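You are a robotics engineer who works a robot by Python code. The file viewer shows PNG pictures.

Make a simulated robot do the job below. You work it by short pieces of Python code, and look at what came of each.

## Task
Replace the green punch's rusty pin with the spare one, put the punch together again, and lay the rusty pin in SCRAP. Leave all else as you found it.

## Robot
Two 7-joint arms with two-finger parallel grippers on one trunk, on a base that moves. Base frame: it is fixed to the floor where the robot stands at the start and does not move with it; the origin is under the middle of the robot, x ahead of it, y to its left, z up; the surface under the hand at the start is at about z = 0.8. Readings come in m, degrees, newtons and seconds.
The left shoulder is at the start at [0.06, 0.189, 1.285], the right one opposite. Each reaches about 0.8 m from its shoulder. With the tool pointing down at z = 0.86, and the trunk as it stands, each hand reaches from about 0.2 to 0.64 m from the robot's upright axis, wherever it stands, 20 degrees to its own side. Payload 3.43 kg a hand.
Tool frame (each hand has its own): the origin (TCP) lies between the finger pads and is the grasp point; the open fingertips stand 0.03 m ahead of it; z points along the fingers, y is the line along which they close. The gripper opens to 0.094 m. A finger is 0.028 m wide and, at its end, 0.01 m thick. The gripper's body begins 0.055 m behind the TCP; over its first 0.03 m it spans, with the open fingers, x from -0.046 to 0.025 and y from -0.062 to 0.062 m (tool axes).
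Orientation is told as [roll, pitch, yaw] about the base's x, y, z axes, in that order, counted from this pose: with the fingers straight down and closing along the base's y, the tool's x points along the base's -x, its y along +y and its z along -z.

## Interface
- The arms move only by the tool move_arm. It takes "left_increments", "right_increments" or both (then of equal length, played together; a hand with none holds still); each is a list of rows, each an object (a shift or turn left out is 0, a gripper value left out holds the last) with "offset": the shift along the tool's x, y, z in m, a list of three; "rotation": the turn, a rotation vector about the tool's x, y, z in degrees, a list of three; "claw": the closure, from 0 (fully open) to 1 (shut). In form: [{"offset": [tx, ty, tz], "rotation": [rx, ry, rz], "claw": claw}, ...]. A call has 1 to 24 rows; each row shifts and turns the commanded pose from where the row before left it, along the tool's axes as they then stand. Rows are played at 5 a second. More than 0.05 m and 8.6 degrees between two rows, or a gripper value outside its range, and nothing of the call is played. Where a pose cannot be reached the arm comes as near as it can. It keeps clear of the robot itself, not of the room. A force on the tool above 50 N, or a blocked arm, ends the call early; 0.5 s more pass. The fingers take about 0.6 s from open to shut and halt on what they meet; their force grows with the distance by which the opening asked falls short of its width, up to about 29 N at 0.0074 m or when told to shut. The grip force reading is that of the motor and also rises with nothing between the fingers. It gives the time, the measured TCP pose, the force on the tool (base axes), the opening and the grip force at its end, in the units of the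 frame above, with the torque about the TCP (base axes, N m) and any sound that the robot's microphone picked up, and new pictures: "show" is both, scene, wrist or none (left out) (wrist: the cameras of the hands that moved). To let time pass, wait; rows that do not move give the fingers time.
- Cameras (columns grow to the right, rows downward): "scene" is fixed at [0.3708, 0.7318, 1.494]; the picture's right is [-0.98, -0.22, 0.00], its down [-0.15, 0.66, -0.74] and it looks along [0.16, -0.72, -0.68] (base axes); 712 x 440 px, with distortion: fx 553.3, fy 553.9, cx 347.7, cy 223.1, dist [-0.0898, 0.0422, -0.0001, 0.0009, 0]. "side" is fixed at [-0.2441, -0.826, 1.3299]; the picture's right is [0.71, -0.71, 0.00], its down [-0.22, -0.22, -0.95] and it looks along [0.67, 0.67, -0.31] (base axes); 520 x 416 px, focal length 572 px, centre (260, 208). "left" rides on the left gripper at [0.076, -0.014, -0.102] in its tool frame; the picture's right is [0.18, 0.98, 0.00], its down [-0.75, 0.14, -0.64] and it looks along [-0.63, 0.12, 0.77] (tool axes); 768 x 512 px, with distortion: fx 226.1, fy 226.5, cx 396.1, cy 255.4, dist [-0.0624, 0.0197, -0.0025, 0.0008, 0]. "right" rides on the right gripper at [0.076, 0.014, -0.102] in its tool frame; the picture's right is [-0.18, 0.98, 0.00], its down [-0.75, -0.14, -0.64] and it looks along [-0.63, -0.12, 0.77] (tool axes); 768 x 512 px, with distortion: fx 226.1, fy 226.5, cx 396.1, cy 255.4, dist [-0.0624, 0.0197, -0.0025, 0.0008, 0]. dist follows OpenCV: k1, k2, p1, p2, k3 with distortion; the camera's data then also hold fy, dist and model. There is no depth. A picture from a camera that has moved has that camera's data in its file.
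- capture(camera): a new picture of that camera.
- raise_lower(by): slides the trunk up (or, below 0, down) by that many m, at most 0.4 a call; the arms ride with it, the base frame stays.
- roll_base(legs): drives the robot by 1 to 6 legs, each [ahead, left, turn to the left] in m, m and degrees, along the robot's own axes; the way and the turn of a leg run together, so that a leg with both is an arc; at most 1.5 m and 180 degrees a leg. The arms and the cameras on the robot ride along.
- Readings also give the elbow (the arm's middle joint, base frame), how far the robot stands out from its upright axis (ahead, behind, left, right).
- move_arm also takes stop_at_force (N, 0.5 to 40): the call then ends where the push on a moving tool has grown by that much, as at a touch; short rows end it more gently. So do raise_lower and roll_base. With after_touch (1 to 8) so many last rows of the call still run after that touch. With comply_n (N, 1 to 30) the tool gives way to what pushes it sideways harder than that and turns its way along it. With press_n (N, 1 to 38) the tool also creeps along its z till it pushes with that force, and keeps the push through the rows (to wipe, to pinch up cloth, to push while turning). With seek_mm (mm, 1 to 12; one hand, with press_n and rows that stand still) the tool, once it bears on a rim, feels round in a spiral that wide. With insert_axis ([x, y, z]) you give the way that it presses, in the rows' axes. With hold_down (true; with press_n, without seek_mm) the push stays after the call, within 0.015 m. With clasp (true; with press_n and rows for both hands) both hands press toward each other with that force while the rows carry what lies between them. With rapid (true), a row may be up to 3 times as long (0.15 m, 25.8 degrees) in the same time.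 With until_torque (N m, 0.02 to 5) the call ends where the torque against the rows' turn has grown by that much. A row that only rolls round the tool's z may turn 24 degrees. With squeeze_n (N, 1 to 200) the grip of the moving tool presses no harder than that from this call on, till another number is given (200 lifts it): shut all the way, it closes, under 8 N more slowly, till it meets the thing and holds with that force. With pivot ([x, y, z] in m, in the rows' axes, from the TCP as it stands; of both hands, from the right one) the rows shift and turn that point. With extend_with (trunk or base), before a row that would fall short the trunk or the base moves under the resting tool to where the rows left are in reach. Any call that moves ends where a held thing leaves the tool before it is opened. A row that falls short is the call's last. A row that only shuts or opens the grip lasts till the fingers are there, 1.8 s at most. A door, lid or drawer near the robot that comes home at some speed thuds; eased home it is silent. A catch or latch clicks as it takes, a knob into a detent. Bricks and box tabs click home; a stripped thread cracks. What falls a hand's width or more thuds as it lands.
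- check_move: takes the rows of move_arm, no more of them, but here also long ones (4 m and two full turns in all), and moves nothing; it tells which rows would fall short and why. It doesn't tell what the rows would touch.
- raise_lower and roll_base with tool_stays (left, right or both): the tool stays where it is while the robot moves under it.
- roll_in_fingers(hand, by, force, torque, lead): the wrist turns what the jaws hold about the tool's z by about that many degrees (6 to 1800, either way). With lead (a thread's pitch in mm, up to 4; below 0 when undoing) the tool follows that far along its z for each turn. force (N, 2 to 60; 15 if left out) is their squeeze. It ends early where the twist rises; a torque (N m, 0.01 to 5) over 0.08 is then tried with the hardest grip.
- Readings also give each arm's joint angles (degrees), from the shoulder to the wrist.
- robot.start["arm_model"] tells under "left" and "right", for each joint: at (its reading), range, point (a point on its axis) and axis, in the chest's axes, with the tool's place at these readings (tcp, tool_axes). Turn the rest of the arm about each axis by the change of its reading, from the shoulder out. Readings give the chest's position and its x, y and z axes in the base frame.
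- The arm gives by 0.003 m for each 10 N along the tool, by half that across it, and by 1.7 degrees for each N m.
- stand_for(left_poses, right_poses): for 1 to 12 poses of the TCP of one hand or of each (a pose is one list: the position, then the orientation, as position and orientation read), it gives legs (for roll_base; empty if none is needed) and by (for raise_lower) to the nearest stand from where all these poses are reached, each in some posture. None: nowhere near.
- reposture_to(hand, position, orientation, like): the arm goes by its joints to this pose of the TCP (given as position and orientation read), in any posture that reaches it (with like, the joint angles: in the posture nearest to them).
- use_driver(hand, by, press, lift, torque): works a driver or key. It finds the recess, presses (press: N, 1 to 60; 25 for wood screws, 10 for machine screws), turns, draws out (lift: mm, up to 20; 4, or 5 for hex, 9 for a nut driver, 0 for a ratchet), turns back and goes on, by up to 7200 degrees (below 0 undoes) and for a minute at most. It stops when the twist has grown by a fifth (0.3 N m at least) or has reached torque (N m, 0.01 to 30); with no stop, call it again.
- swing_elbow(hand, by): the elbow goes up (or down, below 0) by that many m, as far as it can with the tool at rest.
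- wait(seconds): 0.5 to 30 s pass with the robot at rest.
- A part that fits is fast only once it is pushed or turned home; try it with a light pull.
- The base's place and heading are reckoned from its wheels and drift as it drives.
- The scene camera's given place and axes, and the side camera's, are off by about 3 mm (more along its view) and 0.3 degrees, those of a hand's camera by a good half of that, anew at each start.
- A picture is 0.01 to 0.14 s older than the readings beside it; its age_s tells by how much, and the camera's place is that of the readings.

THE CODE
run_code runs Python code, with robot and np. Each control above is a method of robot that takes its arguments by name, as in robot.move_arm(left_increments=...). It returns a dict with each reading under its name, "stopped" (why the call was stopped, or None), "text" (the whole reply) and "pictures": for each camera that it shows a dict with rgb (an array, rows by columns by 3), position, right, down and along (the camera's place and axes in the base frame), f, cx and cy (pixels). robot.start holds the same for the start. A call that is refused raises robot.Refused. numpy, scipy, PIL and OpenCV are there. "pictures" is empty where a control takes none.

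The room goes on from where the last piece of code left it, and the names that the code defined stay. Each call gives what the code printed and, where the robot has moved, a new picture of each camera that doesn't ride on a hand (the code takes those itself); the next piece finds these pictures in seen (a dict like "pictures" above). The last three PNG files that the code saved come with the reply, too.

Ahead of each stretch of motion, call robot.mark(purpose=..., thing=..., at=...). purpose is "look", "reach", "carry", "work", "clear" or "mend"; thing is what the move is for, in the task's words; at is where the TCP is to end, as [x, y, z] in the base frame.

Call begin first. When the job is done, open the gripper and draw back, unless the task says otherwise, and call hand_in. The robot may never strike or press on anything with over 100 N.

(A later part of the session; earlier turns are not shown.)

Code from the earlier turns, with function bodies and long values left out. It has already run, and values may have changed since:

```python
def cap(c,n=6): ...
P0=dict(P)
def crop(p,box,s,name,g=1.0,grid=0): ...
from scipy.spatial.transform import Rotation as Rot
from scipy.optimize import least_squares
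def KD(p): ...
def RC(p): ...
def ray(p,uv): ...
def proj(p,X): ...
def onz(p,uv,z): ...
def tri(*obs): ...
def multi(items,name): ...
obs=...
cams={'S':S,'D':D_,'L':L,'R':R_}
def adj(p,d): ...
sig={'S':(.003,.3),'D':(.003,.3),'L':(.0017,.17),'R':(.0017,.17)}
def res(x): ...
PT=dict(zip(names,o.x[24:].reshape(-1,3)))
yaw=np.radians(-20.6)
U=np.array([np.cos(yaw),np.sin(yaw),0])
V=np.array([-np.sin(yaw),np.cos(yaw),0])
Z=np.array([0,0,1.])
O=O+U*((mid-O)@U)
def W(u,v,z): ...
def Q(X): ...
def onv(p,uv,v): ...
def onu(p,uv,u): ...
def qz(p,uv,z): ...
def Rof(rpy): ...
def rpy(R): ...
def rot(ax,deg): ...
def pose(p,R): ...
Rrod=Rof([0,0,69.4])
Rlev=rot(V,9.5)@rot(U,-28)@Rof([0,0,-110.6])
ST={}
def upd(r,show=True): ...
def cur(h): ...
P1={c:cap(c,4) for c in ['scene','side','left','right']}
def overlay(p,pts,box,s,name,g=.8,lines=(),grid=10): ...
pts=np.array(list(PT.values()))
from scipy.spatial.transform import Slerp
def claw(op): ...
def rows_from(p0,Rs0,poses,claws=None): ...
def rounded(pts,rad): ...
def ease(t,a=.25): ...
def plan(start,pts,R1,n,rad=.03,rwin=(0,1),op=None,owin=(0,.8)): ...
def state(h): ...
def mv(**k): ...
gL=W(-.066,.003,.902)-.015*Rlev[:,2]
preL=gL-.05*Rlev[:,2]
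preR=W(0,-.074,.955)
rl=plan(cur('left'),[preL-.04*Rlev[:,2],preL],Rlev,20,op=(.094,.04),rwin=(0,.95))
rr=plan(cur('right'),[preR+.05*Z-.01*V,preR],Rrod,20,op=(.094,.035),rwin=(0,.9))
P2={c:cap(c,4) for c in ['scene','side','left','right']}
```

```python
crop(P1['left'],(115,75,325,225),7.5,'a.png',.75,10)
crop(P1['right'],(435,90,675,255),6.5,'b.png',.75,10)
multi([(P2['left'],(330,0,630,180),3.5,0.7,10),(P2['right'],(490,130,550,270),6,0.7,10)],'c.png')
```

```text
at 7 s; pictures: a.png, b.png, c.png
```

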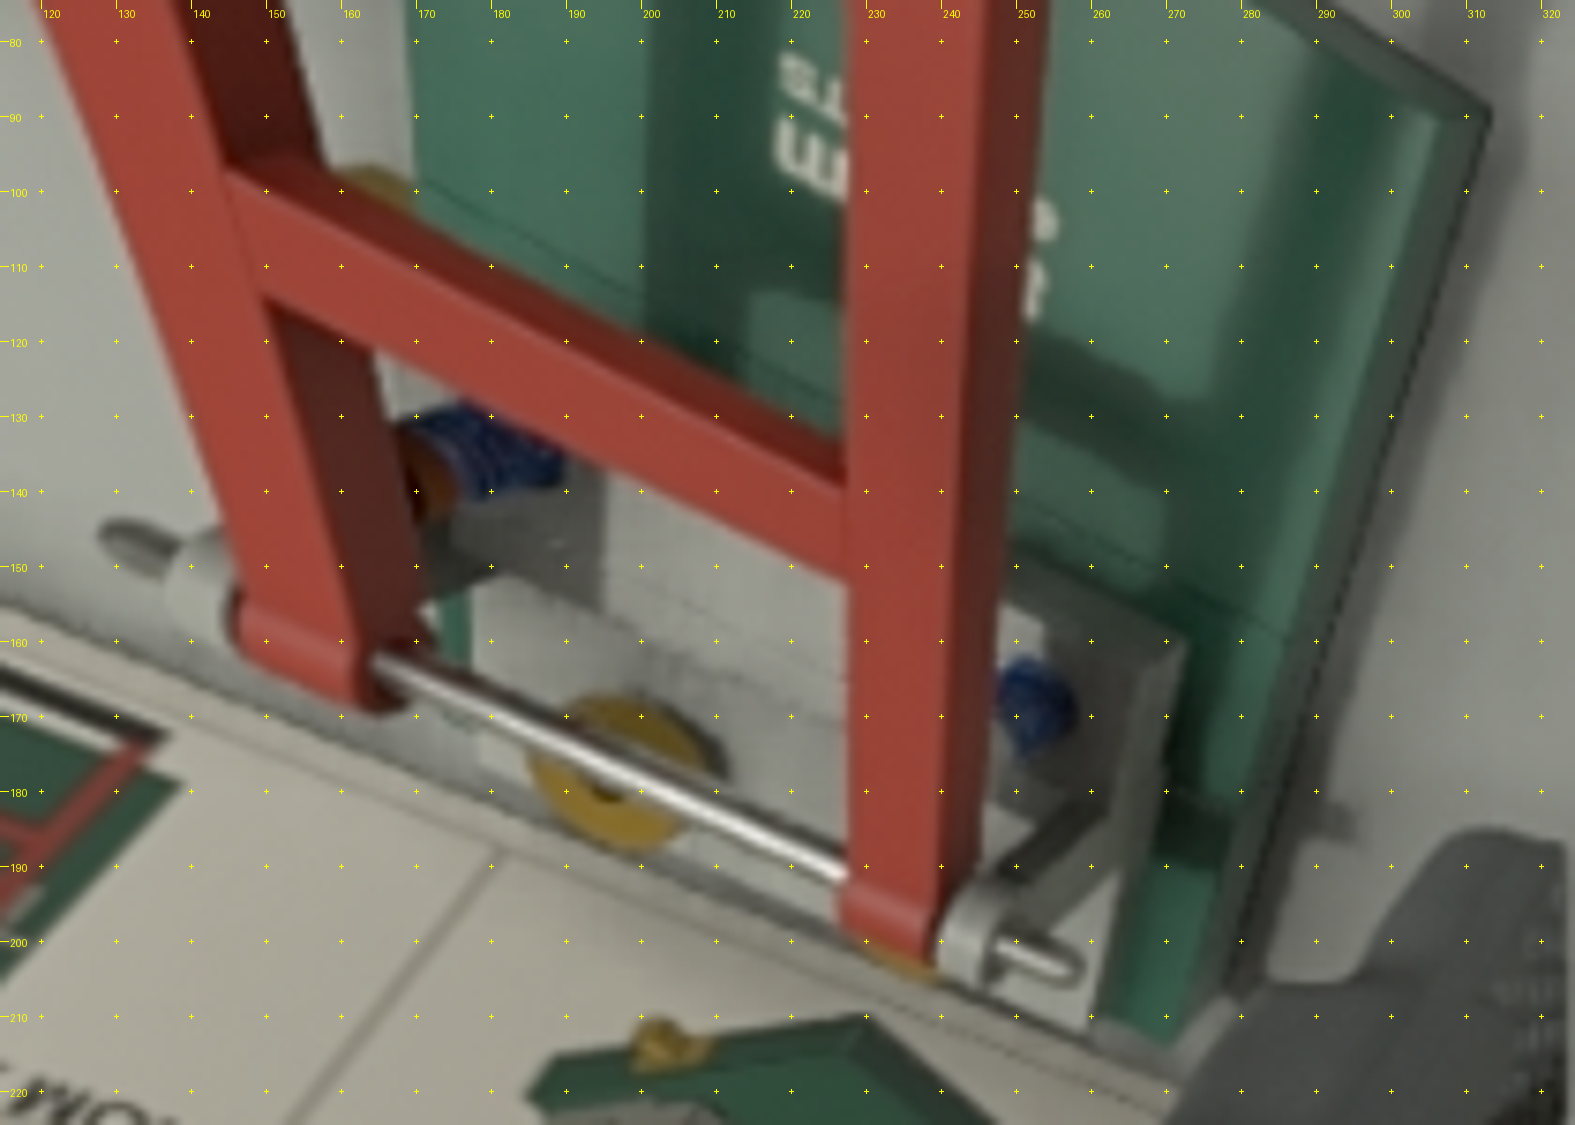

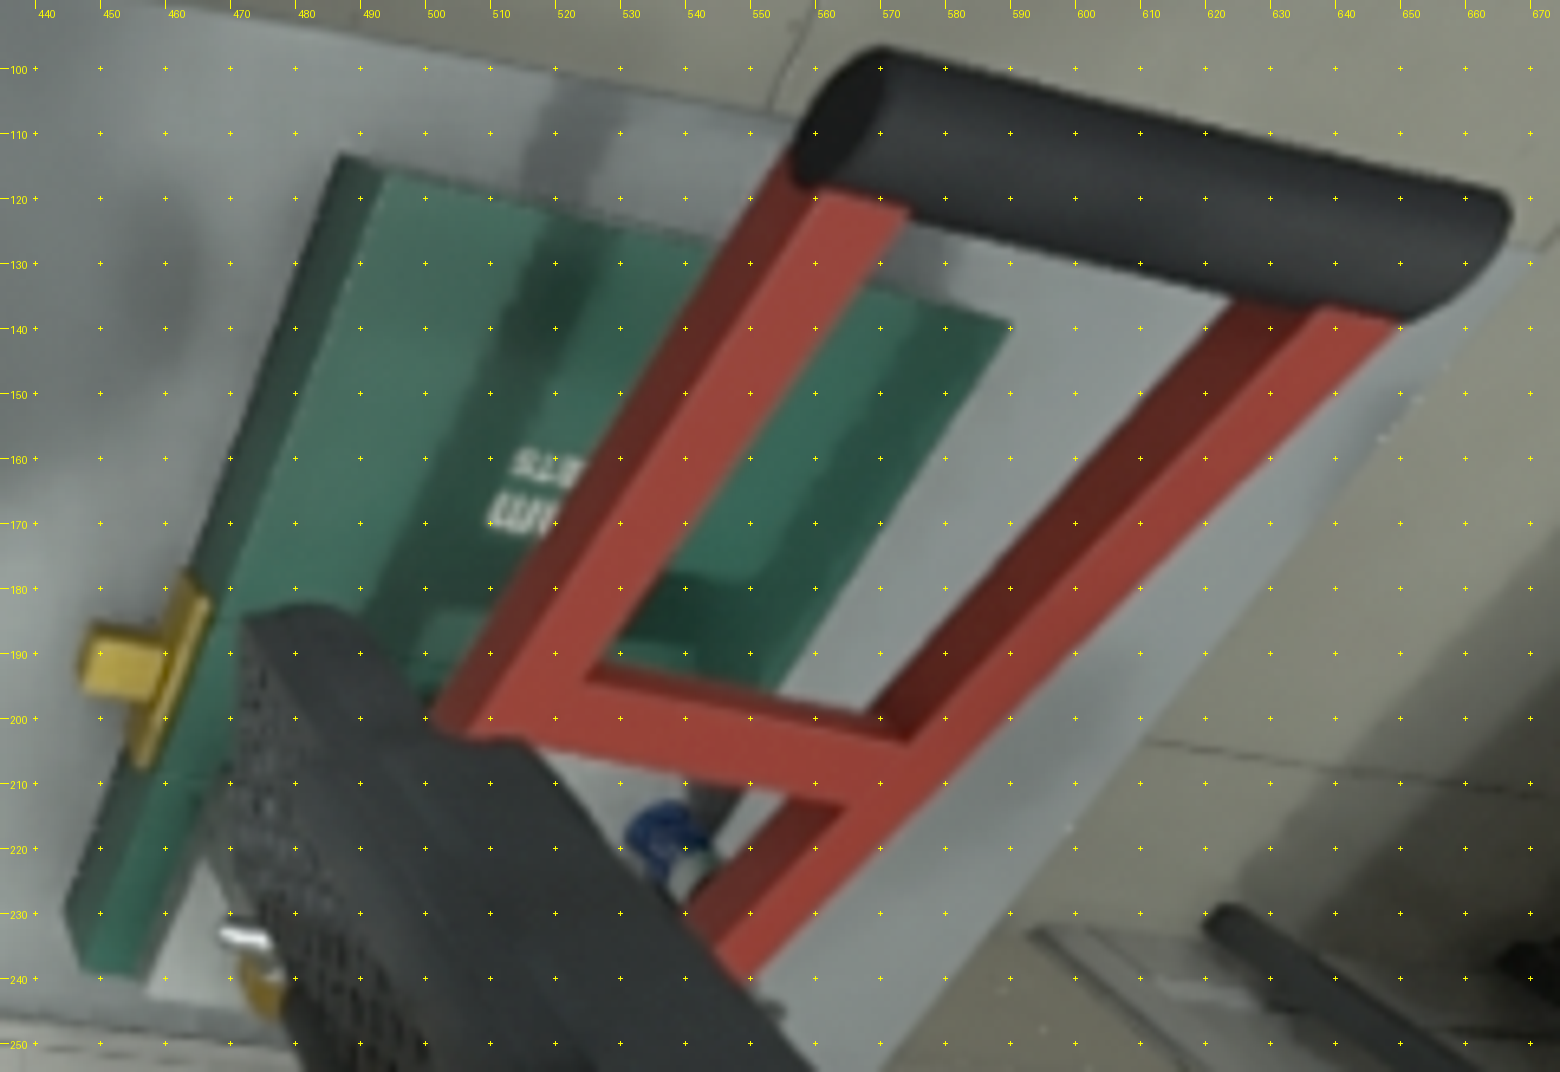

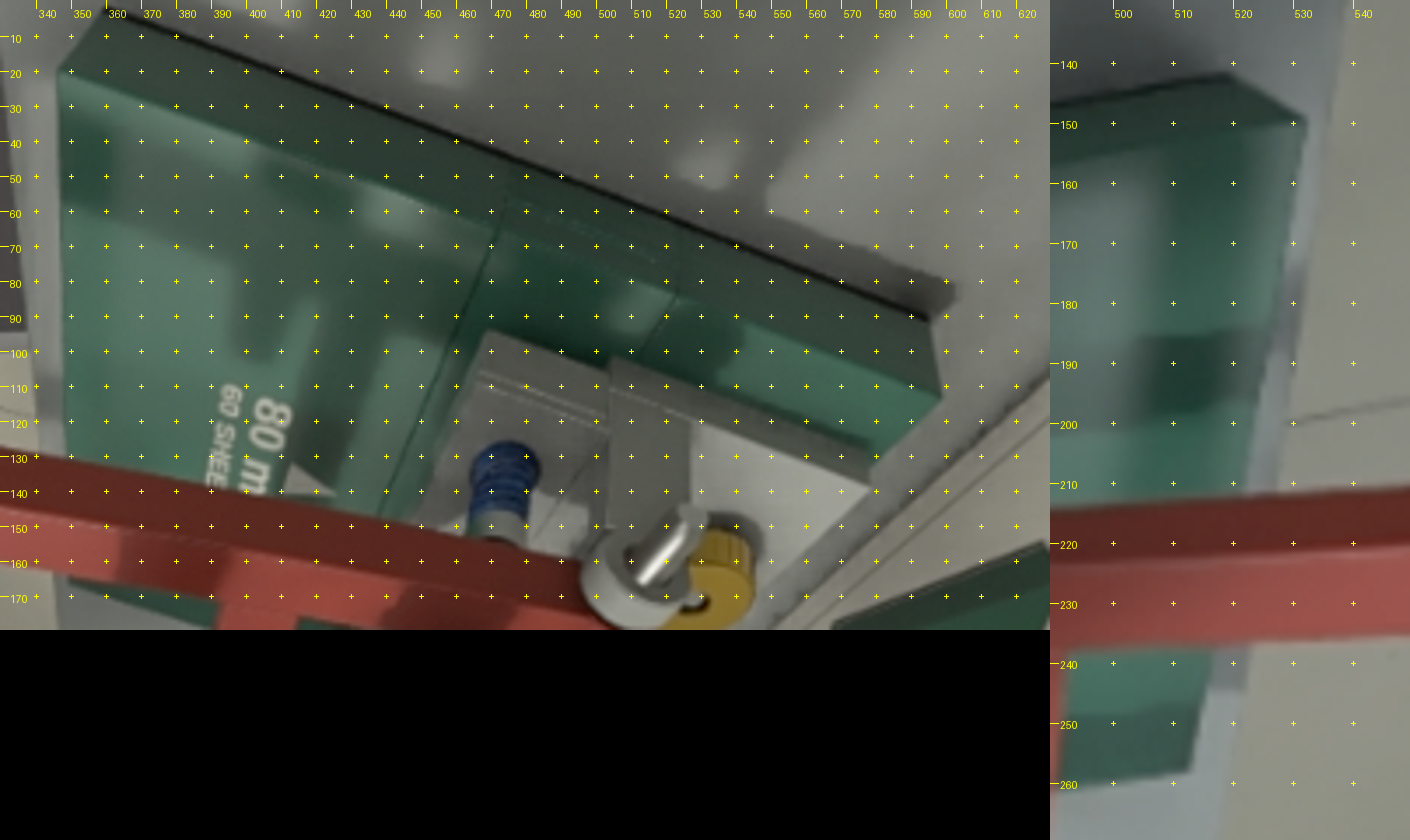

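```python
def add(n,**k): obs.setdefault(n,{}).update(k)
obs.pop('rodhead');obs.pop('rodtip')
add('bFLb',L1=(313.7,89))
add('bFLt',L1=(306.5,90.5),R1=(590.3,138.8),L2=(345.7,20),R2=(512.8,258))
add('bFRb',R1=(487,113),R2=(519,141.3))
add('bFRt',R1=(493.7,115.7),R2=(532.5,149.3))
add('bBLt',S=(256.8,293.5),L2=(599,113))
add('bBLb',S=(259,305),L2=(595.3,91))
add('bBRt',D=(237.3,250),R1=(447.3,239),R2=(342.4,184.4))
add('bBRb',D=(237.3,261.3),R1=(444.2,229.5),R2=(346.8,174.2))
add('xFR',L1=(144,96.5),R1=(524.3,194.2),L2=(382.5,221.3),R2=(472.5,238.5))
add('xFL',L1=(227,139.8),R1=(574.3,203.8),L2=(392.3,171.7))
add('xBR',L1=(149.5,114),L2=(397.7,223.3))
add('xBL',L1=(227.3,152.7),R1=(564.5,213.5),L2=(414.8,175.3))
obs['xFR']['R2']=(492.6,238); obs['xBR']['R2']=(472.8,238.6)
add('handleR',R1=(563.3,107.7))
add('handleL',L2=(256.3,123.5),L1=(251,48))
add('rodL',L2=(527.3,147),L1=(257.7,203.7),S=(281.6,280.8))
add('rodR',R2=(395.2,203),R1=(468.3,232.7))
add('nutR',L2=(493.4,206.2))
add('nutL',L2=(526.7,171.2),R2=(383.5,265.3))
add('arrow',L2=(426,141))
cams.update(L1=P1['left'],R1=P1['right'],L2=P2['left'],R2=P2['right'])
par0=dict(x=O[0],y=O[1],yaw=yaw,uF=-.133,uB=.055,hw=.069,zb=.8,zt=.829,zr=.8905,vL=.068,vR=-.068,a=np.radians(9.5),s1=.059,s2=.075,h=.005,wi=.033,wo=.046,sh=.159,hh=0.,un=.033,vn=.026,zn=.856)
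pk=list(par0)
def model(p):
    u=np.array([np.cos(p['yaw']),np.sin(p['yaw']),0]);v=np.array([-u[1],u[0],0]);o=np.array([p['x'],p['y'],0])
    w=lambda a,b,c:o+a*u+b*v+c*Z
    lv=lambda s,b,h:w(-s*np.cos(p['a'])+h*np.sin(p['a']),b,p['zr']+s*np.sin(p['a'])+h*np.cos(p['a']))
    M={}
    for sd,sg in (('L',1),('R',-1)):
        for fb in 'FB':
            for tb in 'tb': M['b'+fb+sd+tb]=w(p['u'+fb],sg*p['hw'],p['z'+tb])
        M['xF'+sd]=lv(p['s2'],sg*p['wi'],p['h']);M['xB'+sd]=lv(p['s1'],sg*p['wi'],p['h'])
        M['handle'+sd]=lv(p['sh'],sg*p['wo'],p['hh']);M['rod'+sd]=w(0,p['v'+sd],p['zr']);M['nut'+sd]=w(p['un'],sg*p['vn'],p['zn'])
    return M
free=[n for n in obs if n not in model(par0)]
def shift(p,d):
    q=dict(p);Rz=rot(Z,np.degrees(d[2]));c=np.array([.09,.1,0])
    q['position']=Rz@(p['position']-c)+c+[d[0],d[1],0]
    for k in('right','down','along'):q[k]=Rz@p[k]
    return q
hk=['L','R','L1','R1','L2','R2']
def unpack(x):
    dc={c:x[6*i:6*i+6] for i,c in enumerate('SDLR')};dr=x[24:27];e=x[27:27+6*len(hk)].reshape(-1,6);k=27+6*len(hk)
    cs={c:adj(cams[c],dc[c[0]]) for c in cams}
    for c,ee in zip(hk,e): cs[c]=adj(cs[c],ee)
    for c in 'SDLR': cs[c]=shift(cs[c],dr)
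    p=dict(zip(pk,x[k:k+len(pk)]));M=model(p);M.update(zip(free,x[k+len(pk):].reshape(-1,3)))
    return dc,dr,e,cs,p,M
def res(x):
    dc,dr,e,cs,p,M=unpack(x);r=[]
    for c in cs:
        ns=[n for n in obs if c in obs[n]]
        r+=list(((proj(cs[c],[M[n] for n in ns])-[obs[n][c] for n in ns])/.4).ravel())
    for c in 'SDLR': r+=list(dc[c][:3]/sig[c][0]/np.array([1,1,1.5]))+list(np.degrees(dc[c][3:])/sig[c][1]/1.2)
    r+=list(dr/[.003,.003,.005])+list((e/[.0003,.0003,.0003,.001,.001,.001]).ravel())+[p['hh']/.002]
    return np.array(r)
o=least_squares(res,np.r_[np.zeros(27+6*len(hk)),list(par0.values()),np.ravel([PT[n] for n in free])],x_scale=1e-3,loss='soft_l1')
dc,dr,e,CS,par,M=unpack(o.x);print(o.cost,dr)
for c in dc: print(c,dc[c][:3]*1000,np.degrees(dc[c][3:]))
print({k:round(np.degrees(v) if k in('yaw','a') else v*1000,2) for k,v in par.items()})
for n in obs: print(n,M[n],{c:np.round(proj(CS[c],M[n])[0]-uv,1).tolist() for c,uv in obs[n].items()})
```

```text
45.16543722413394 [-0.0001 -0.0001 -0.0011]
S [-4.2887 -0.8931  1.8302] [ 0.0631 -0.4081  0.1196]
D [ 2.2101 -1.0393  1.8054] [-0.0896  0.0713  0.0463]
L [ 0.9925 -0.487  -2.4591] [-0.1316 -0.0822 -0.1027]
R [ 0.2799 -0.3682  4.127 ] [0.0145 0.0797 0.2201]
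{'x': np.float64(567.44), 'y': np.float64(167.46), 'yaw': np.float64(-20.68), 'uF': np.float64(-133.91), 'uB': np.float64(54.84), 'hw': np.float64(69.17), 'zb': np.float64(799.68), 'zt': np.float64(827.94), 'zr': np.float64(887.25), 'vL': np.float64(66.75), 'vR': np.float64(-67.23), 'a': np.float64(11.39), 's1': np.float64(60.78), 's2': np.float64(76.12), 'h': np.float64(5.81), 'wi': np.float64(33.28), 'wo': np.float64(47.31), 'sh': np.float64(160.66), 'hh': np.float64(-1.58), 'un': np.float64(30.96), 'vn': np.float64(25.8), 'zn': np.float64(855.07)}
bFLb [0.4666 0.2795 0.7997] {'S': [0.3, -0.0], 'D': [0.2, 0.2], 'L': [0.5, 0.2], 'L1': [-0.1, -0.1]}
bFLt [0.4666 0.2795 0.8279] {'S': [-0.0, 0.1], 'D': [-0.1, 0.3], 'L1': [0.0, 0.1], 'R1': [0.0, 0.3], 'L2': [0.0, -0.4], 'R2': [0.0, -0.3]}
bFRb [0.4177 0.15   0.7997] {'D': [-0.0, 0.1], 'L': [0.2, -0.2], 'R': [0.1, -0.1], 'R1': [-0.2, -0.0], 'R2': [0.6, 0.3]}
bFRt [0.4177 0.15   0.8279] {'D': [-0.1, -0.2], 'R': [0.4, 0.8], 'R1': [0.3, 0.7], 'R2': [-0.4, -0.2]}
boardFL [ 0.3749 -0.0349  0.8053] {'S': [-0.1, 0.0], 'D': [0.2, -0.3], 'L': [0.1, -0.0], 'R': [-0.1, -0.2]}
boardFR [ 0.3208 -0.1952  0.8043] {'D': [0.2, -0.1], 'R': [0.0, -0.2]}
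holeR [ 0.6149 -0.259   0.8321] {'S': [0.5, 0.1], 'D': [0.0, 0.0], 'L': [0.0, 0.1], 'R': [-0.1, 0.2]}
holeL [ 0.6467 -0.1642  0.8319] {'D': [-0.1, 0.1], 'L': [-0.0, 0.1]}
chartBR [ 0.5787 -0.0838  0.8013] {'S': [-0.2, -0.3], 'D': [-0.3, 0.7], 'L': [-0.1, 0.1], 'R': [0.2, -0.1]}
chartTR [ 0.72   -0.1319  1.0629] {'S': [0.0, 0.0], 'D': [0.0, -0.0]}
chartTL [0.8529 0.267  1.0632] {'S': [-0.0, -0.0], 'D': [-0.0, 0.0]}
spare [ 0.6312 -0.2109  0.8473] {'S': [-0.0, 0.2], 'D': [-0.0, 0.0], 'L': [-0.1, 0.0]}
xFR [0.487  0.1623 0.908 ] {'S': [0.1, -1.4], 'R': [-0.3, -0.1], 'L': [-0.3, -0.3], 'L1': [0.2, 0.0], 'R1': [-0.2, -0.1], 'L2': [-0.6, -0.3], 'R2': [0.2, 0.1]}
xFL [0.5105 0.2245 0.908 ] {'S': [-0.6, 0.3], 'R': [-0.4, 0.2], 'D': [-0.1, -0.3], 'L1': [-0.2, -0.2], 'R1': [-0.2, -0.1], 'L2': [0.2, -0.1]}
xBR [0.501 0.157 0.905] {'S': [-0.7, -0.3], 'R': [-0.1, 0.3], 'L': [-0.2, 0.8], 'L1': [0.1, -0.3], 'L2': [0.2, -0.1], 'R2': [0.0, 0.1]}
xBL [0.5245 0.2192 0.905 ] {'S': [0.3, 0.1], 'R': [0.6, -0.2], 'L1': [-0.3, -0.1], 'R1': [0.3, -0.0], 'L2': [0.0, 0.0]}
handleR [0.4031 0.1789 0.9174] {'D': [0.0, -0.2], 'R': [-0.1, -0.2], 'R1': [-0.1, 0.0]}
nutR [0.5873 0.1324 0.8551] {'S': [0.4, 0.4], 'D': [-0.6, 0.4], 'L2': [0.1, -0.1]}
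arrow [0.515  0.1871 0.829 ] {'D': [0.1, -0.0], 'R': [0.2, -0.4], 'L2': [0.1, 0.1]}
bBLt [0.6432 0.2128 0.8279] {'S': [-0.1, -0.3], 'L2': [-0.0, 0.2]}
bBLb [0.6432 0.2128 0.7997] {'S': [-0.2, -0.3], 'L2': [-0.6, -0.9]}
bBRt [0.5943 0.0834 0.8279] {'D': [0.1, -0.2], 'R1': [-0.1, -0.1], 'R2': [-0.2, -0.3]}
bBRb [0.5943 0.0834 0.7997] {'D': [0.2, -0.2], 'R1': [0.3, 0.4], 'R2': [0.1, -0.0]}
handleL [0.4365 0.2675 0.9174] {'L2': [-0.0, 0.2], 'L1': [0.1, -0.0]}
rodL [0.591  0.2299 0.8873] {'L2': [-0.4, 0.1], 'L1': [0.5, 0.6], 'S': [0.1, 0.8]}
rodR [0.5437 0.1046 0.8873] {'R2': [-1.0, 0.1], 'R1': [0.0, -0.3]}
nutL [0.6055 0.1807 0.8551] {'L2': [0.7, 0.6], 'R2': [0.4, 0.1]}
at 7 s; pictures: none, as the robot has not moved
```

```python
yaw=par['yaw'];U=np.array([np.cos(yaw),np.sin(yaw),0]);V=np.array([-U[1],U[0],0]);O=np.array([par['x'],par['y'],0])
def fix(p,c):
    k={'scene':'S','side':'D','left':'L','right':'R'}[c]; q=adj(p,dc[k]); return shift(q,dr) if k in 'SD' else q
def look(*cs,n=4): return {c:fix(cap(c,n),c) for c in (cs or ['scene','side','left','right'])}
def intool(p,uv,T,axis,val):
    o,d=ray(p,uv);o=T[1].T@(o-T[0]);d=T[1].T@d;return (o+d*(val-o[axis])/d[axis])*1000
T0=(np.array(robot.start['right_position']),Rof(robot.start['right_orientation']))
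for cam in (P0['right'],fix(P0['right'],'right')):
  for uv,s in [((319.5,211.7),-1),((334.3,243.3),-1),((471.3,184.3),1),((470.7,224),1)]:
    print(uv,intool(cam,uv,T0,1,s*.04715),intool(cam,uv,T0,2,.03))
R2=fix(P2['right'],'right');L2=fix(P2['left'],'left')
print(intool(R2,(364,203),cur('right'),2,.03))
for uv in [(395.2,203),(397.3,216.2),(403.4,245),(408.4,270),(410.8,283)]: print(uv,qz(R2,uv,par['zr']))
for uv in [(527.3,147),(514,161),(490,191),(459.5,226)]: print(uv,qz(L2,uv,par['zr']))
def circ(c,r,a,b): t=np.linspace(0,2*np.pi,40)[:,None]; return c+r*(np.cos(t)*a+np.sin(t)*b)
zr=par['zr']
lines=[circ(W(0,v,zr),r,U,Z) for v,r in [(-.067,.002),(.067,.002),(-.055,.004),(.055,.004),(-.055,.01),(.055,.01),(-.049,.01),(.049,.01)]]+[circ(W(-.025,v,z),r,U,V) for v in(-.04,.04) for z,r in[(.853,.0075),(.872,.006),(.882,.006)]]
overlay(R2,[],(335,165,505,300),8,'a.png',.7,lines)
overlay(L2,[],(415,115,565,245),9,'b.png',.7,lines)
```

```text
(319.5, 211.7) [ 13.8785 -47.15    28.3239] [ 13.0847 -47.9534  30.    ]
(334.3, 243.3) [-13.059  -47.15    29.3106] [-13.5243 -47.478   30.    ]
(471.3, 184.3) [19.3809 47.15   17.9906] [13.7542 50.3233 30.    ]
(470.7, 224) [-6.2913 47.15   17.2835] [-15.0175  50.53    30.    ]
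(319.5, 211.7) [ 11.4051 -47.15    32.278 ] [ 12.481  -46.0655  30.    ]
(334.3, 243.3) [-15.5329 -47.15    33.1469] [-13.4138 -45.6617  30.    ]
(471.3, 184.3) [17.1438 47.15   20.7116] [12.7783 49.6308 30.    ]
(470.7, 224) [-8.5526 47.15   20.2023] [-15.2934  49.7781  30.    ]
[ 13.2627 -17.4863  30.    ]
(395.2, 203) [ -0.7659 -67.0909 887.254 ]
(397.3, 216.2) [ -0.1956 -54.8795 887.254 ]
(403.4, 245) [ -0.1491 -24.0873 887.254 ]
(408.4, 270) [  0.1858   8.2105 887.254 ]
(410.8, 283) [  0.5948  27.6602 887.254 ]
(527.3, 147) [  0.3028  66.8485 887.254 ]
(514, 161) [ -0.3471  55.0471 887.254 ]
(490, 191) [  0.796   24.0566 887.254 ]
(459.5, 226) [  0.8865 -32.2745 887.254 ]
at 7 s; pictures: a.png, b.png
```

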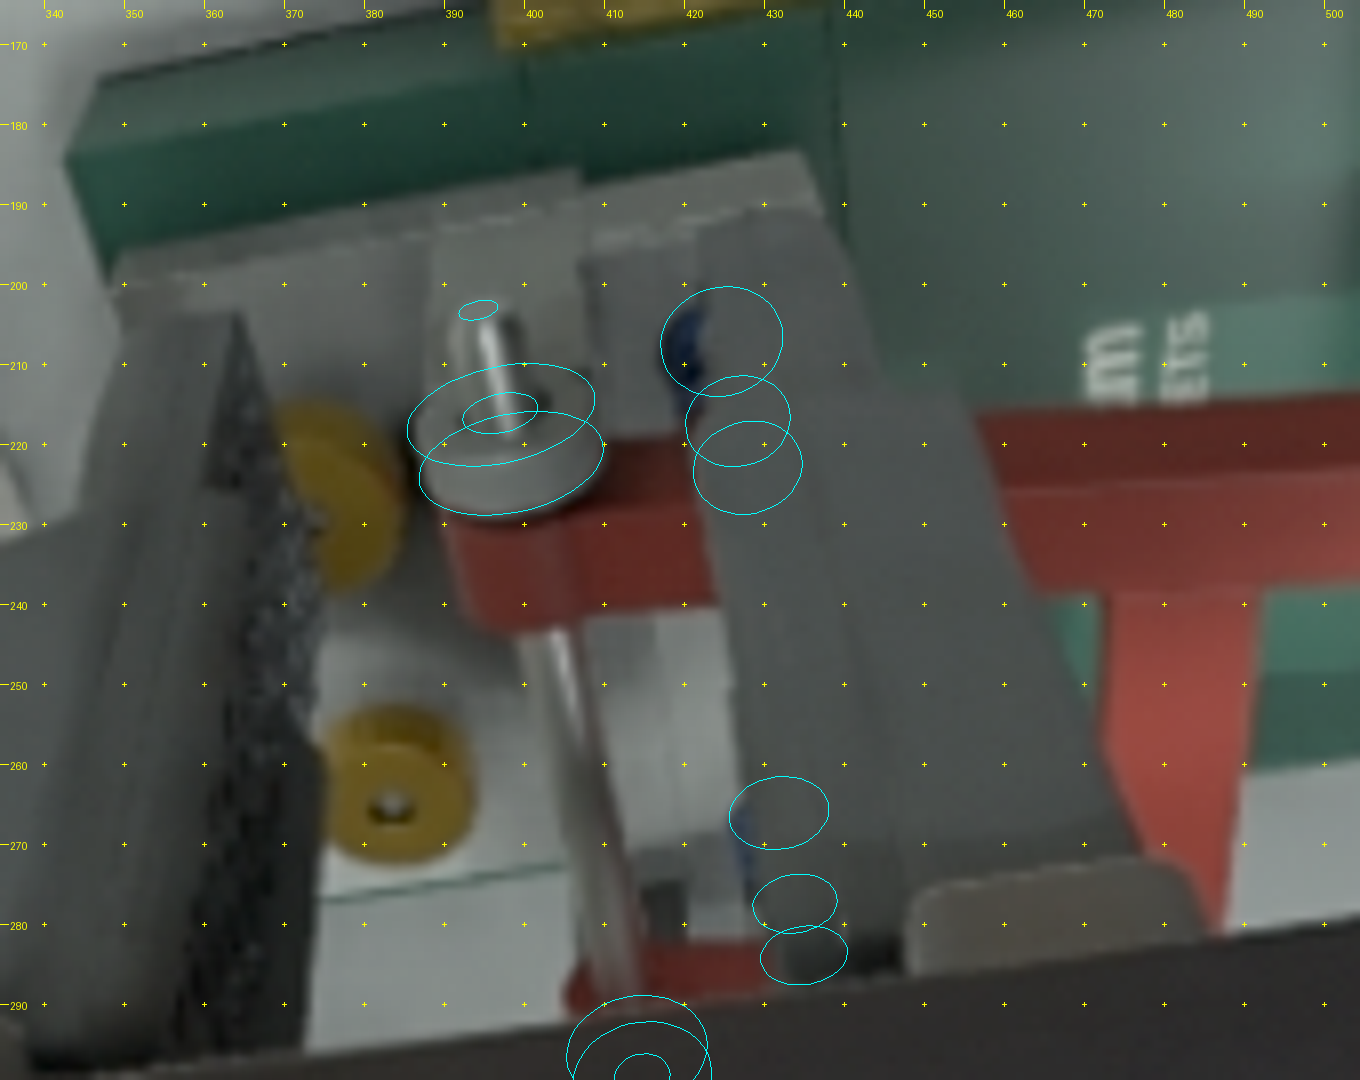

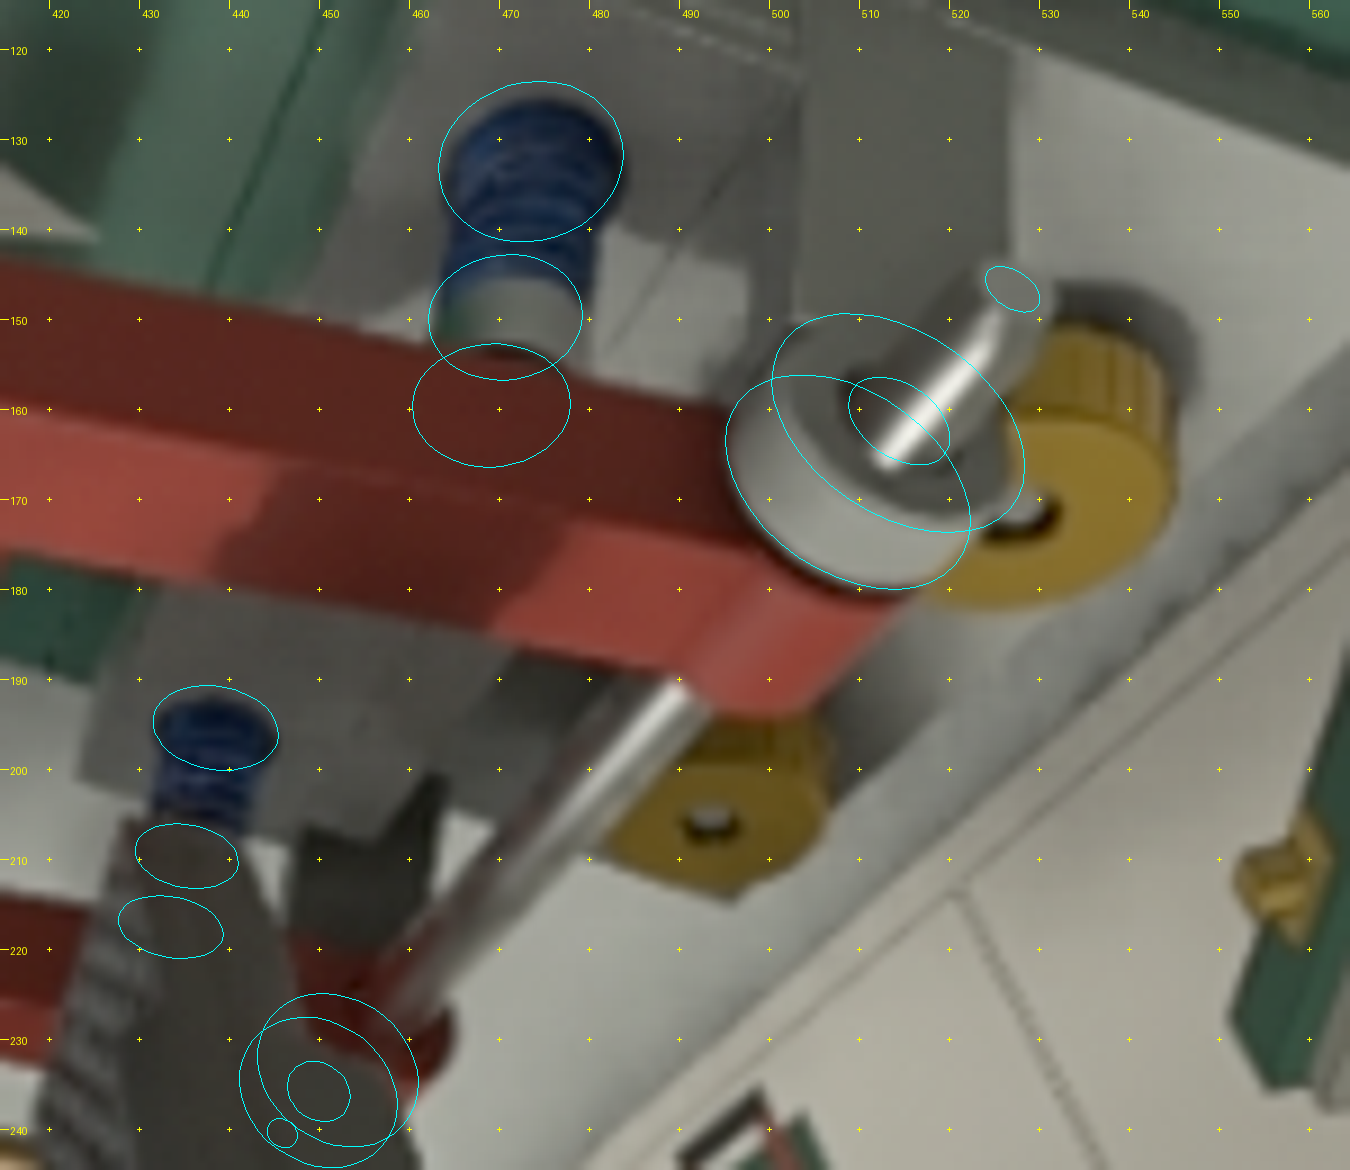

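```python
print(intool(R2,(422,193),cur('right'),2,.03))
for uv in [(366.5,194.5),(428.3,205.3)]: print(intool(L2,uv,cur('left'),2,.03))
from scipy.ndimage import map_coordinates
def edge(p,a,b,n=12,w=3,ch=lambda im:im[...,0]):
    im=ch(p['rgb'].astype(float));a=np.array(a,float);b=np.array(b,float);d=(b-a)/np.linalg.norm(b-a);nn=np.array([-d[1],d[0]]);out=[]
    s=np.arange(-w,w+.01,.1)
    for t in np.linspace(0,1,n):
        c=a+t*(b-a);pr=np.mean([map_coordinates(im,[(c+k*d)[1]+s*nn[1],(c+k*d)[0]+s*nn[0]],order=3) for k in(-1,0,1)],0)
        g=np.abs(np.gradient(pr));i=g.argmax();m=(g>.6*g[i])&(abs(s-s[i])<1.2);out.append(c+nn*(s[m]*g[m]).sum()/g[m].sum())
    return np.array(out)
for a,b,v in [((272,134.7),(490,174.3),.0473),((350,131),(450,150.3),.0473),((290,153.5),(385,171),.0333)]:
    q=np.array([onv(L2,uv,v) for uv in edge(L2,a,b)]);k=np.polyfit(q[:,0],q[:,2],1);print(np.degrees(np.arctan(-k[0])),k[1],np.std(q[:,2]-np.polyval(k,q[:,0])))
for a,b,v in [((465,225.3),(595,219),-.0473),((465,215.5),(595,207.5),-.0473)]:
    q=np.array([onv(R2,uv,v) for uv in edge(R2,a,b)]);k=np.polyfit(q[:,0],q[:,2],1);print(np.degrees(np.arctan(-k[0])),k[1],np.std(q[:,2]-np.polyval(k,q[:,0])))
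print([ (Q(M[n])*1000).round(1) for n in ['xFL','xBL','spare','holeL','holeR','boardFL','boardFR']])
L1=fix(P1['left'],'left')
print('bar lower edge',onu(L1,(227,133.5),-.0753),onu(fix(P1['right'],'right'),(567.5,199.3),-.0753))
state('left');state('right')
```

```text
[12.9916 18.6804 30.    ]
[ 14.5185 -19.2244  30.    ]
[14.4892 21.1651 30.    ]
10.691478297407425 894.156850117489 0.3062318543361727
9.779910985476311 880.5606822054035 0.9511888940424239
10.554029763533421 894.4836532809119 0.6755902840653314
10.411722189597223 895.008648316239 0.16767804070649756
11.950906693077531 877.2891424977812 1.1665558233982953
[array([-73.5,  33.3, 908. ]), array([-58.4,  33.3, 905. ]), array([ 193.3, -331.5,  847.3]), array([ 191.3, -282.3,  831.9]), array([ 195. , -382.3,  832.1]), array([-108.7, -257.3,  805.3]), array([-102.7, -426.4,  804.3])]
bar lower edge [-75.3     28.9853 900.7854] [-75.3    28.043 900.716]
left Q [-59.7  33.3 960.7] rpy [-10.8, -27.6, -105.4] F [ 0.2 -0.2 -0.7] T [-0.01 -0.01  0.  ] op 0.039 gf 0.0 j [1.7, 53.9, 27.2, 73.2, 30.1, 49.4, -134.3]
right Q [ -3.1 -76.4 955. ] rpy [-0.2, 0.0, 69.3] F [-0.1 -0.5  0.6] T [-0.01 -0.   -0.01] op 0.0342 gf 0.1 j [-25.8, 53.1, 20.3, 82.0, -0.4, 24.4, -43.1]
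at 7 s; pictures: none, as the robot has not moved
```

```python
yd=np.degrees(yaw)
Rrod=Rof([0,0,yd+90]); Rpin=Rof([0,0,yd])
Rlev=rot(V,10.5)@rot(U,-28)@Rof([0,0,yd-90])
gL=W(-.0675,.002,.9025)-.015*Rlev[:,2]
gR=W(0.0002,-.071,.912)
rl=plan(cur('left'),[gL],Rlev,8,op=(.04,.028))
rr=plan(cur('right'),[gR+.025*Z,gR],Rrod,8,op=(.035,.016),rad=.015)
ck=robot.check_move(left_increments=rl,right_increments=rr)['text'];print(ck)
if 'every row' in ck:
    robot.mark(purpose='reach',thing="punch's lever and hinge rod",at=gR.tolist())
    mv(left_increments=rl,right_increments=rr,stop_at_force=6)
    print(Q(gL)*1000,rpy(Rlev),Q(gR)*1000)
    P3=look()
    overlay(P3['right'],[],(320,150,520,310),7,'a.png',.7,lines[:4])
    crop(P3['left'],(220,110,600,320),4,'b.png',.7,20)
```

```text
max step 0.0086 0.16
max step 0.0073 0.03
every row is in reach
t 9.7 stopped: None ["left joints allow a turn about the tool's z of: [40.0, -310.0]", "right joints allow a turn about the tool's z of: [210.0, -120.0]"]
left Q [-63.7   7.  915.2] rpy [-11.5, -27.4, -105.2] F [ 0.4 -0.9 -0.7] T [-0.01  0.01 -0.02] op 0.0269 gf 0.1 j [-1.4, 59.6, 29.1, 70.1, 33.4, 45.2, -135.4]
right Q [ -0.3 -70.7 913.9] rpy [0.4, 0.0, 69.3] F [0.2 0.4 0. ] T [ 0.01 -0.01  0.03] op 0.0163 gf 0.1 j [-25.9, 60.9, 19.8, 75.6, 0.7, 23.8, -44.1]
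[-65.0864   9.0421 915.5224] [ -11.8548  -27.4911 -105.1505] [  0.2 -71.  912. ]
at 10 s; pictures: scene, side, a.png, b.png
```

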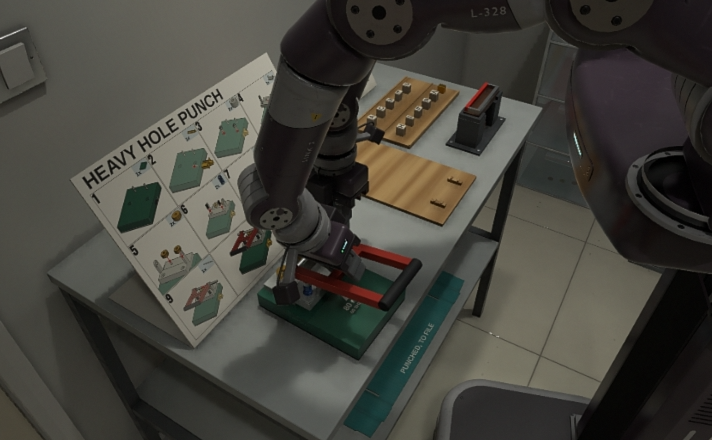

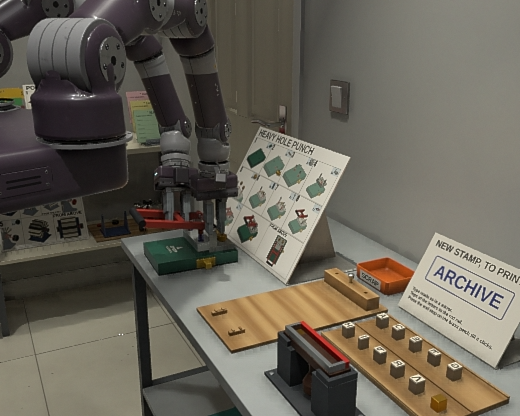

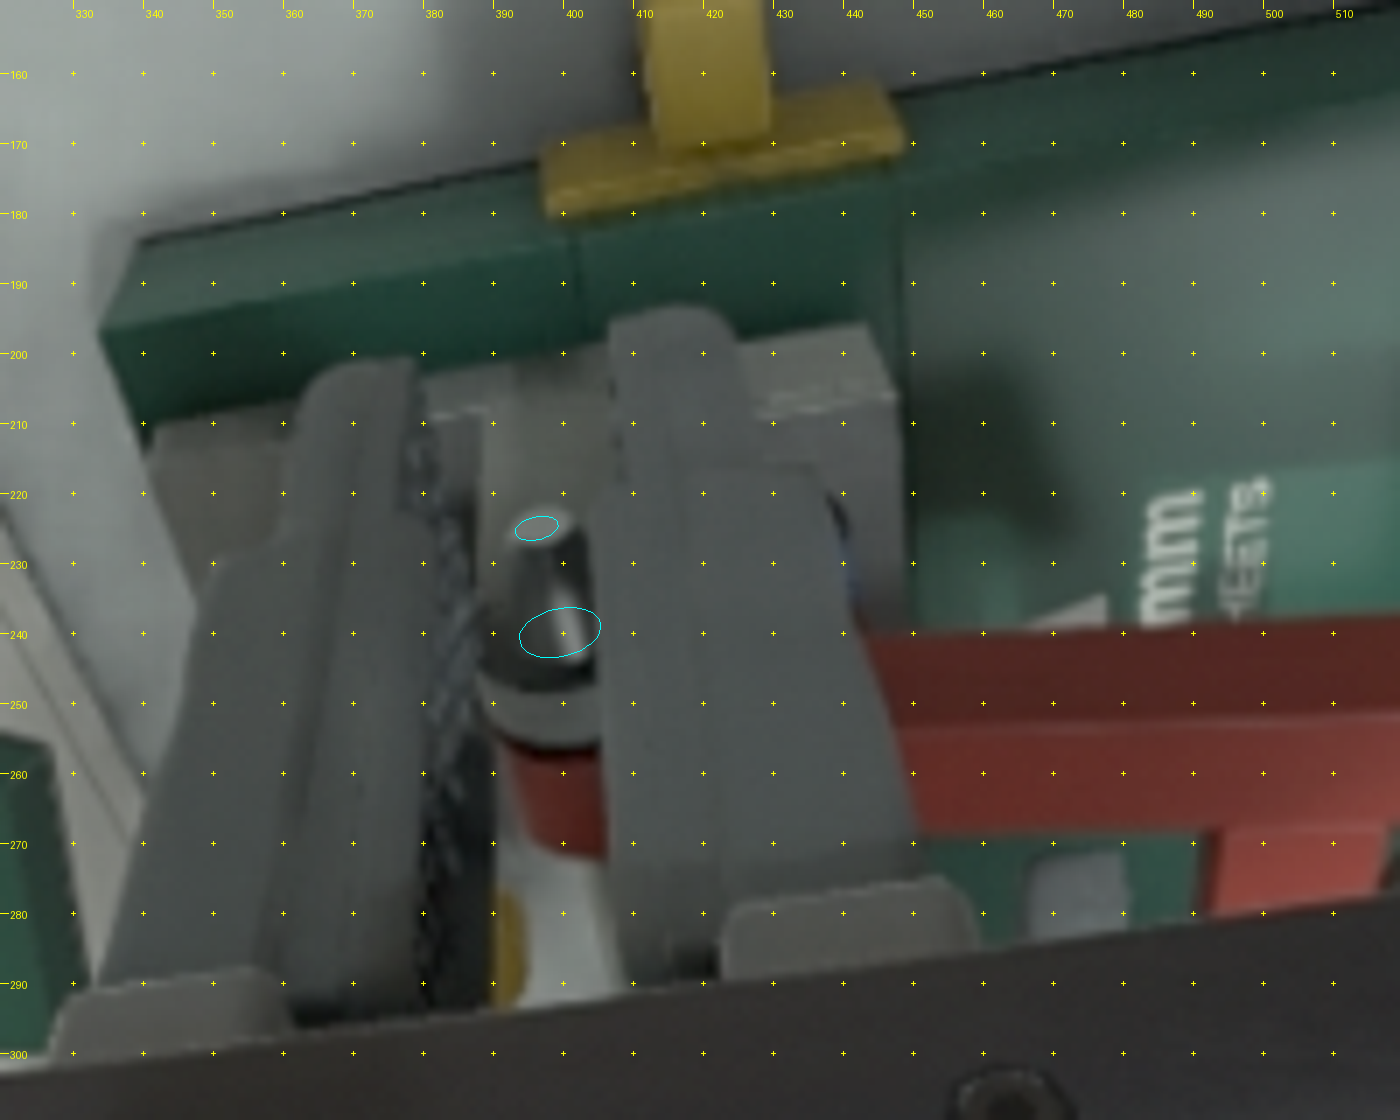

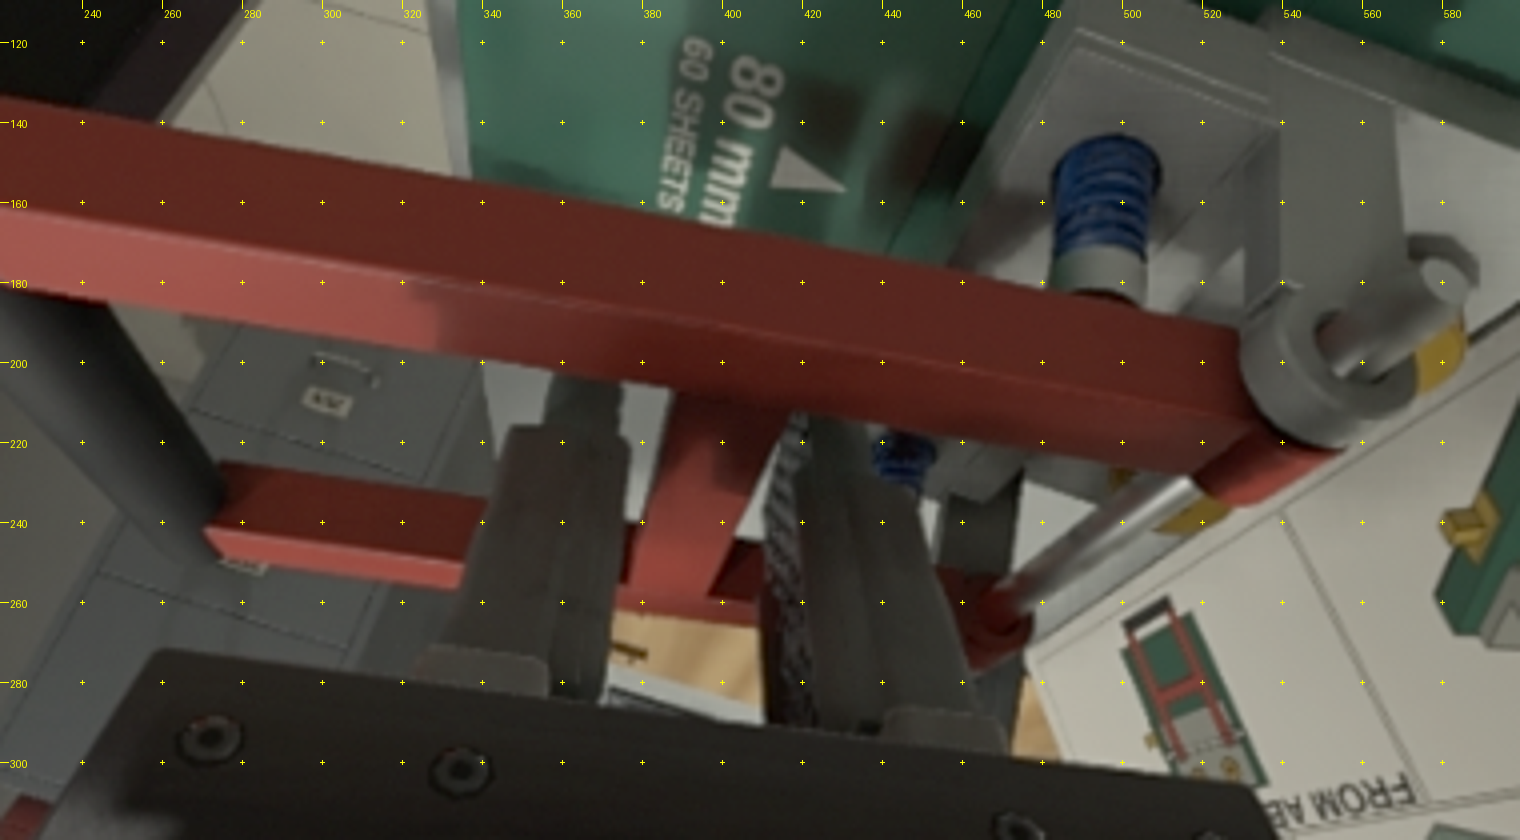

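```python
r=robot.capture(camera='left');print(r['text'])
print(ST['text'])
R3,L3=P3['right'],P3['left']
TR,TL=cur('right'),cur('left')
print('R fingers',intool(R3,(379,200.5),TR,2,.03),intool(R3,(406.3,195),TR,2,.03))
print('rod end',intool(R3,(396.5,224.8),TR,2,TR[0][2]-zr),qz(R3,(396.5,224.8),zr))
print('tri rod end',Q(tri((R3,(396.5,224.8)),(R2,(395.2,203)))[0])*1000)
print('bar in L tool',[(TL[1].T@(M[n]-TL[0])*1000).round(1) for n in ['xFL','xBL','xFR','xBR']])
overlay(L3,[M[n] for n in ['xFL','xBL','xFR','xBR','rodL','arrow']],(340,140,600,300),6,'b.png',.7,lines[:4])
print(proj(L3,[M[n] for n in ['xFL','xBL','xFR','xBR','rodL','arrow']]))
```

```text
taken
t: 9.7
left_position: [0.5103, 0.1965, 0.9152]
left_orientation: [-11.5, -27.4, -105.2]
left_contact_force: [0.1, -1.0, -0.7]
left_wrist_torque: [-0.01, 0.01, -0.02]
left_opening: 0.0269
left_grasp_force: 0.1
left_joint angles: [-1.4, 59.6, 29.1, 70.1, 33.4, 45.2, -135.4]
left_elbow: [0.4407, 0.2779, 1.332]
right_position: [0.5422, 0.1014, 0.9139]
right_orientation: [0.4, 0.0, 69.3]
right_contact_force: [0.3, 0.3, 0.0]
right_wrist_torque: [0.01, -0.01, 0.03]
right_opening: 0.0163
right_grasp_force: 0.1
right_joint angles: [-25.9, 60.9, 19.8, 75.6, 0.7, 23.8, -44.1]
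right_elbow: [0.4131, 0.0398, 1.3507]
left joints allow a turn about the tool's z of: [40.0, -310.0]
right joints allow a turn about the tool's z of: [210.0, -120.0]
trunk travel left (down, up): [-0.857, 0.133]
robot x, y, heading: [0.088, 0.0969, -0.0]
stands out: [0.546, 0.262, 0.257, 0.276]
chest position: [0.0869, 0.0978, 1.2841]
chest axes: [[1.0, -0.001, -0.0024], [0.001, 1.0, -0.0005], [0.0024, 0.0005, 1.0]]
R fingers [13.5141 -7.9118 30.    ] [13.894   9.1372 30.    ]
rod end [-3.6326 -0.2349 26.646 ] [ -0.2308 -67.0823 887.254 ]
tri rod end [ -0.5151 -67.1785 887.4165]
bar in L tool [array([27.4, -8.3, -4.5]), array([27.5,  7.1, -4.2]), array([-31.4,  -8.4,  26.6]), array([-31.3,   6.9,  26.9])]
[[387.7193 210.7813]
 [418.2339 215.3984]
 [376.289  258.6274]
 [396.1958 261.0925]
 [579.3761 183.6523]
 [431.8648 159.5579]]
at 10 s; pictures: b.png
```

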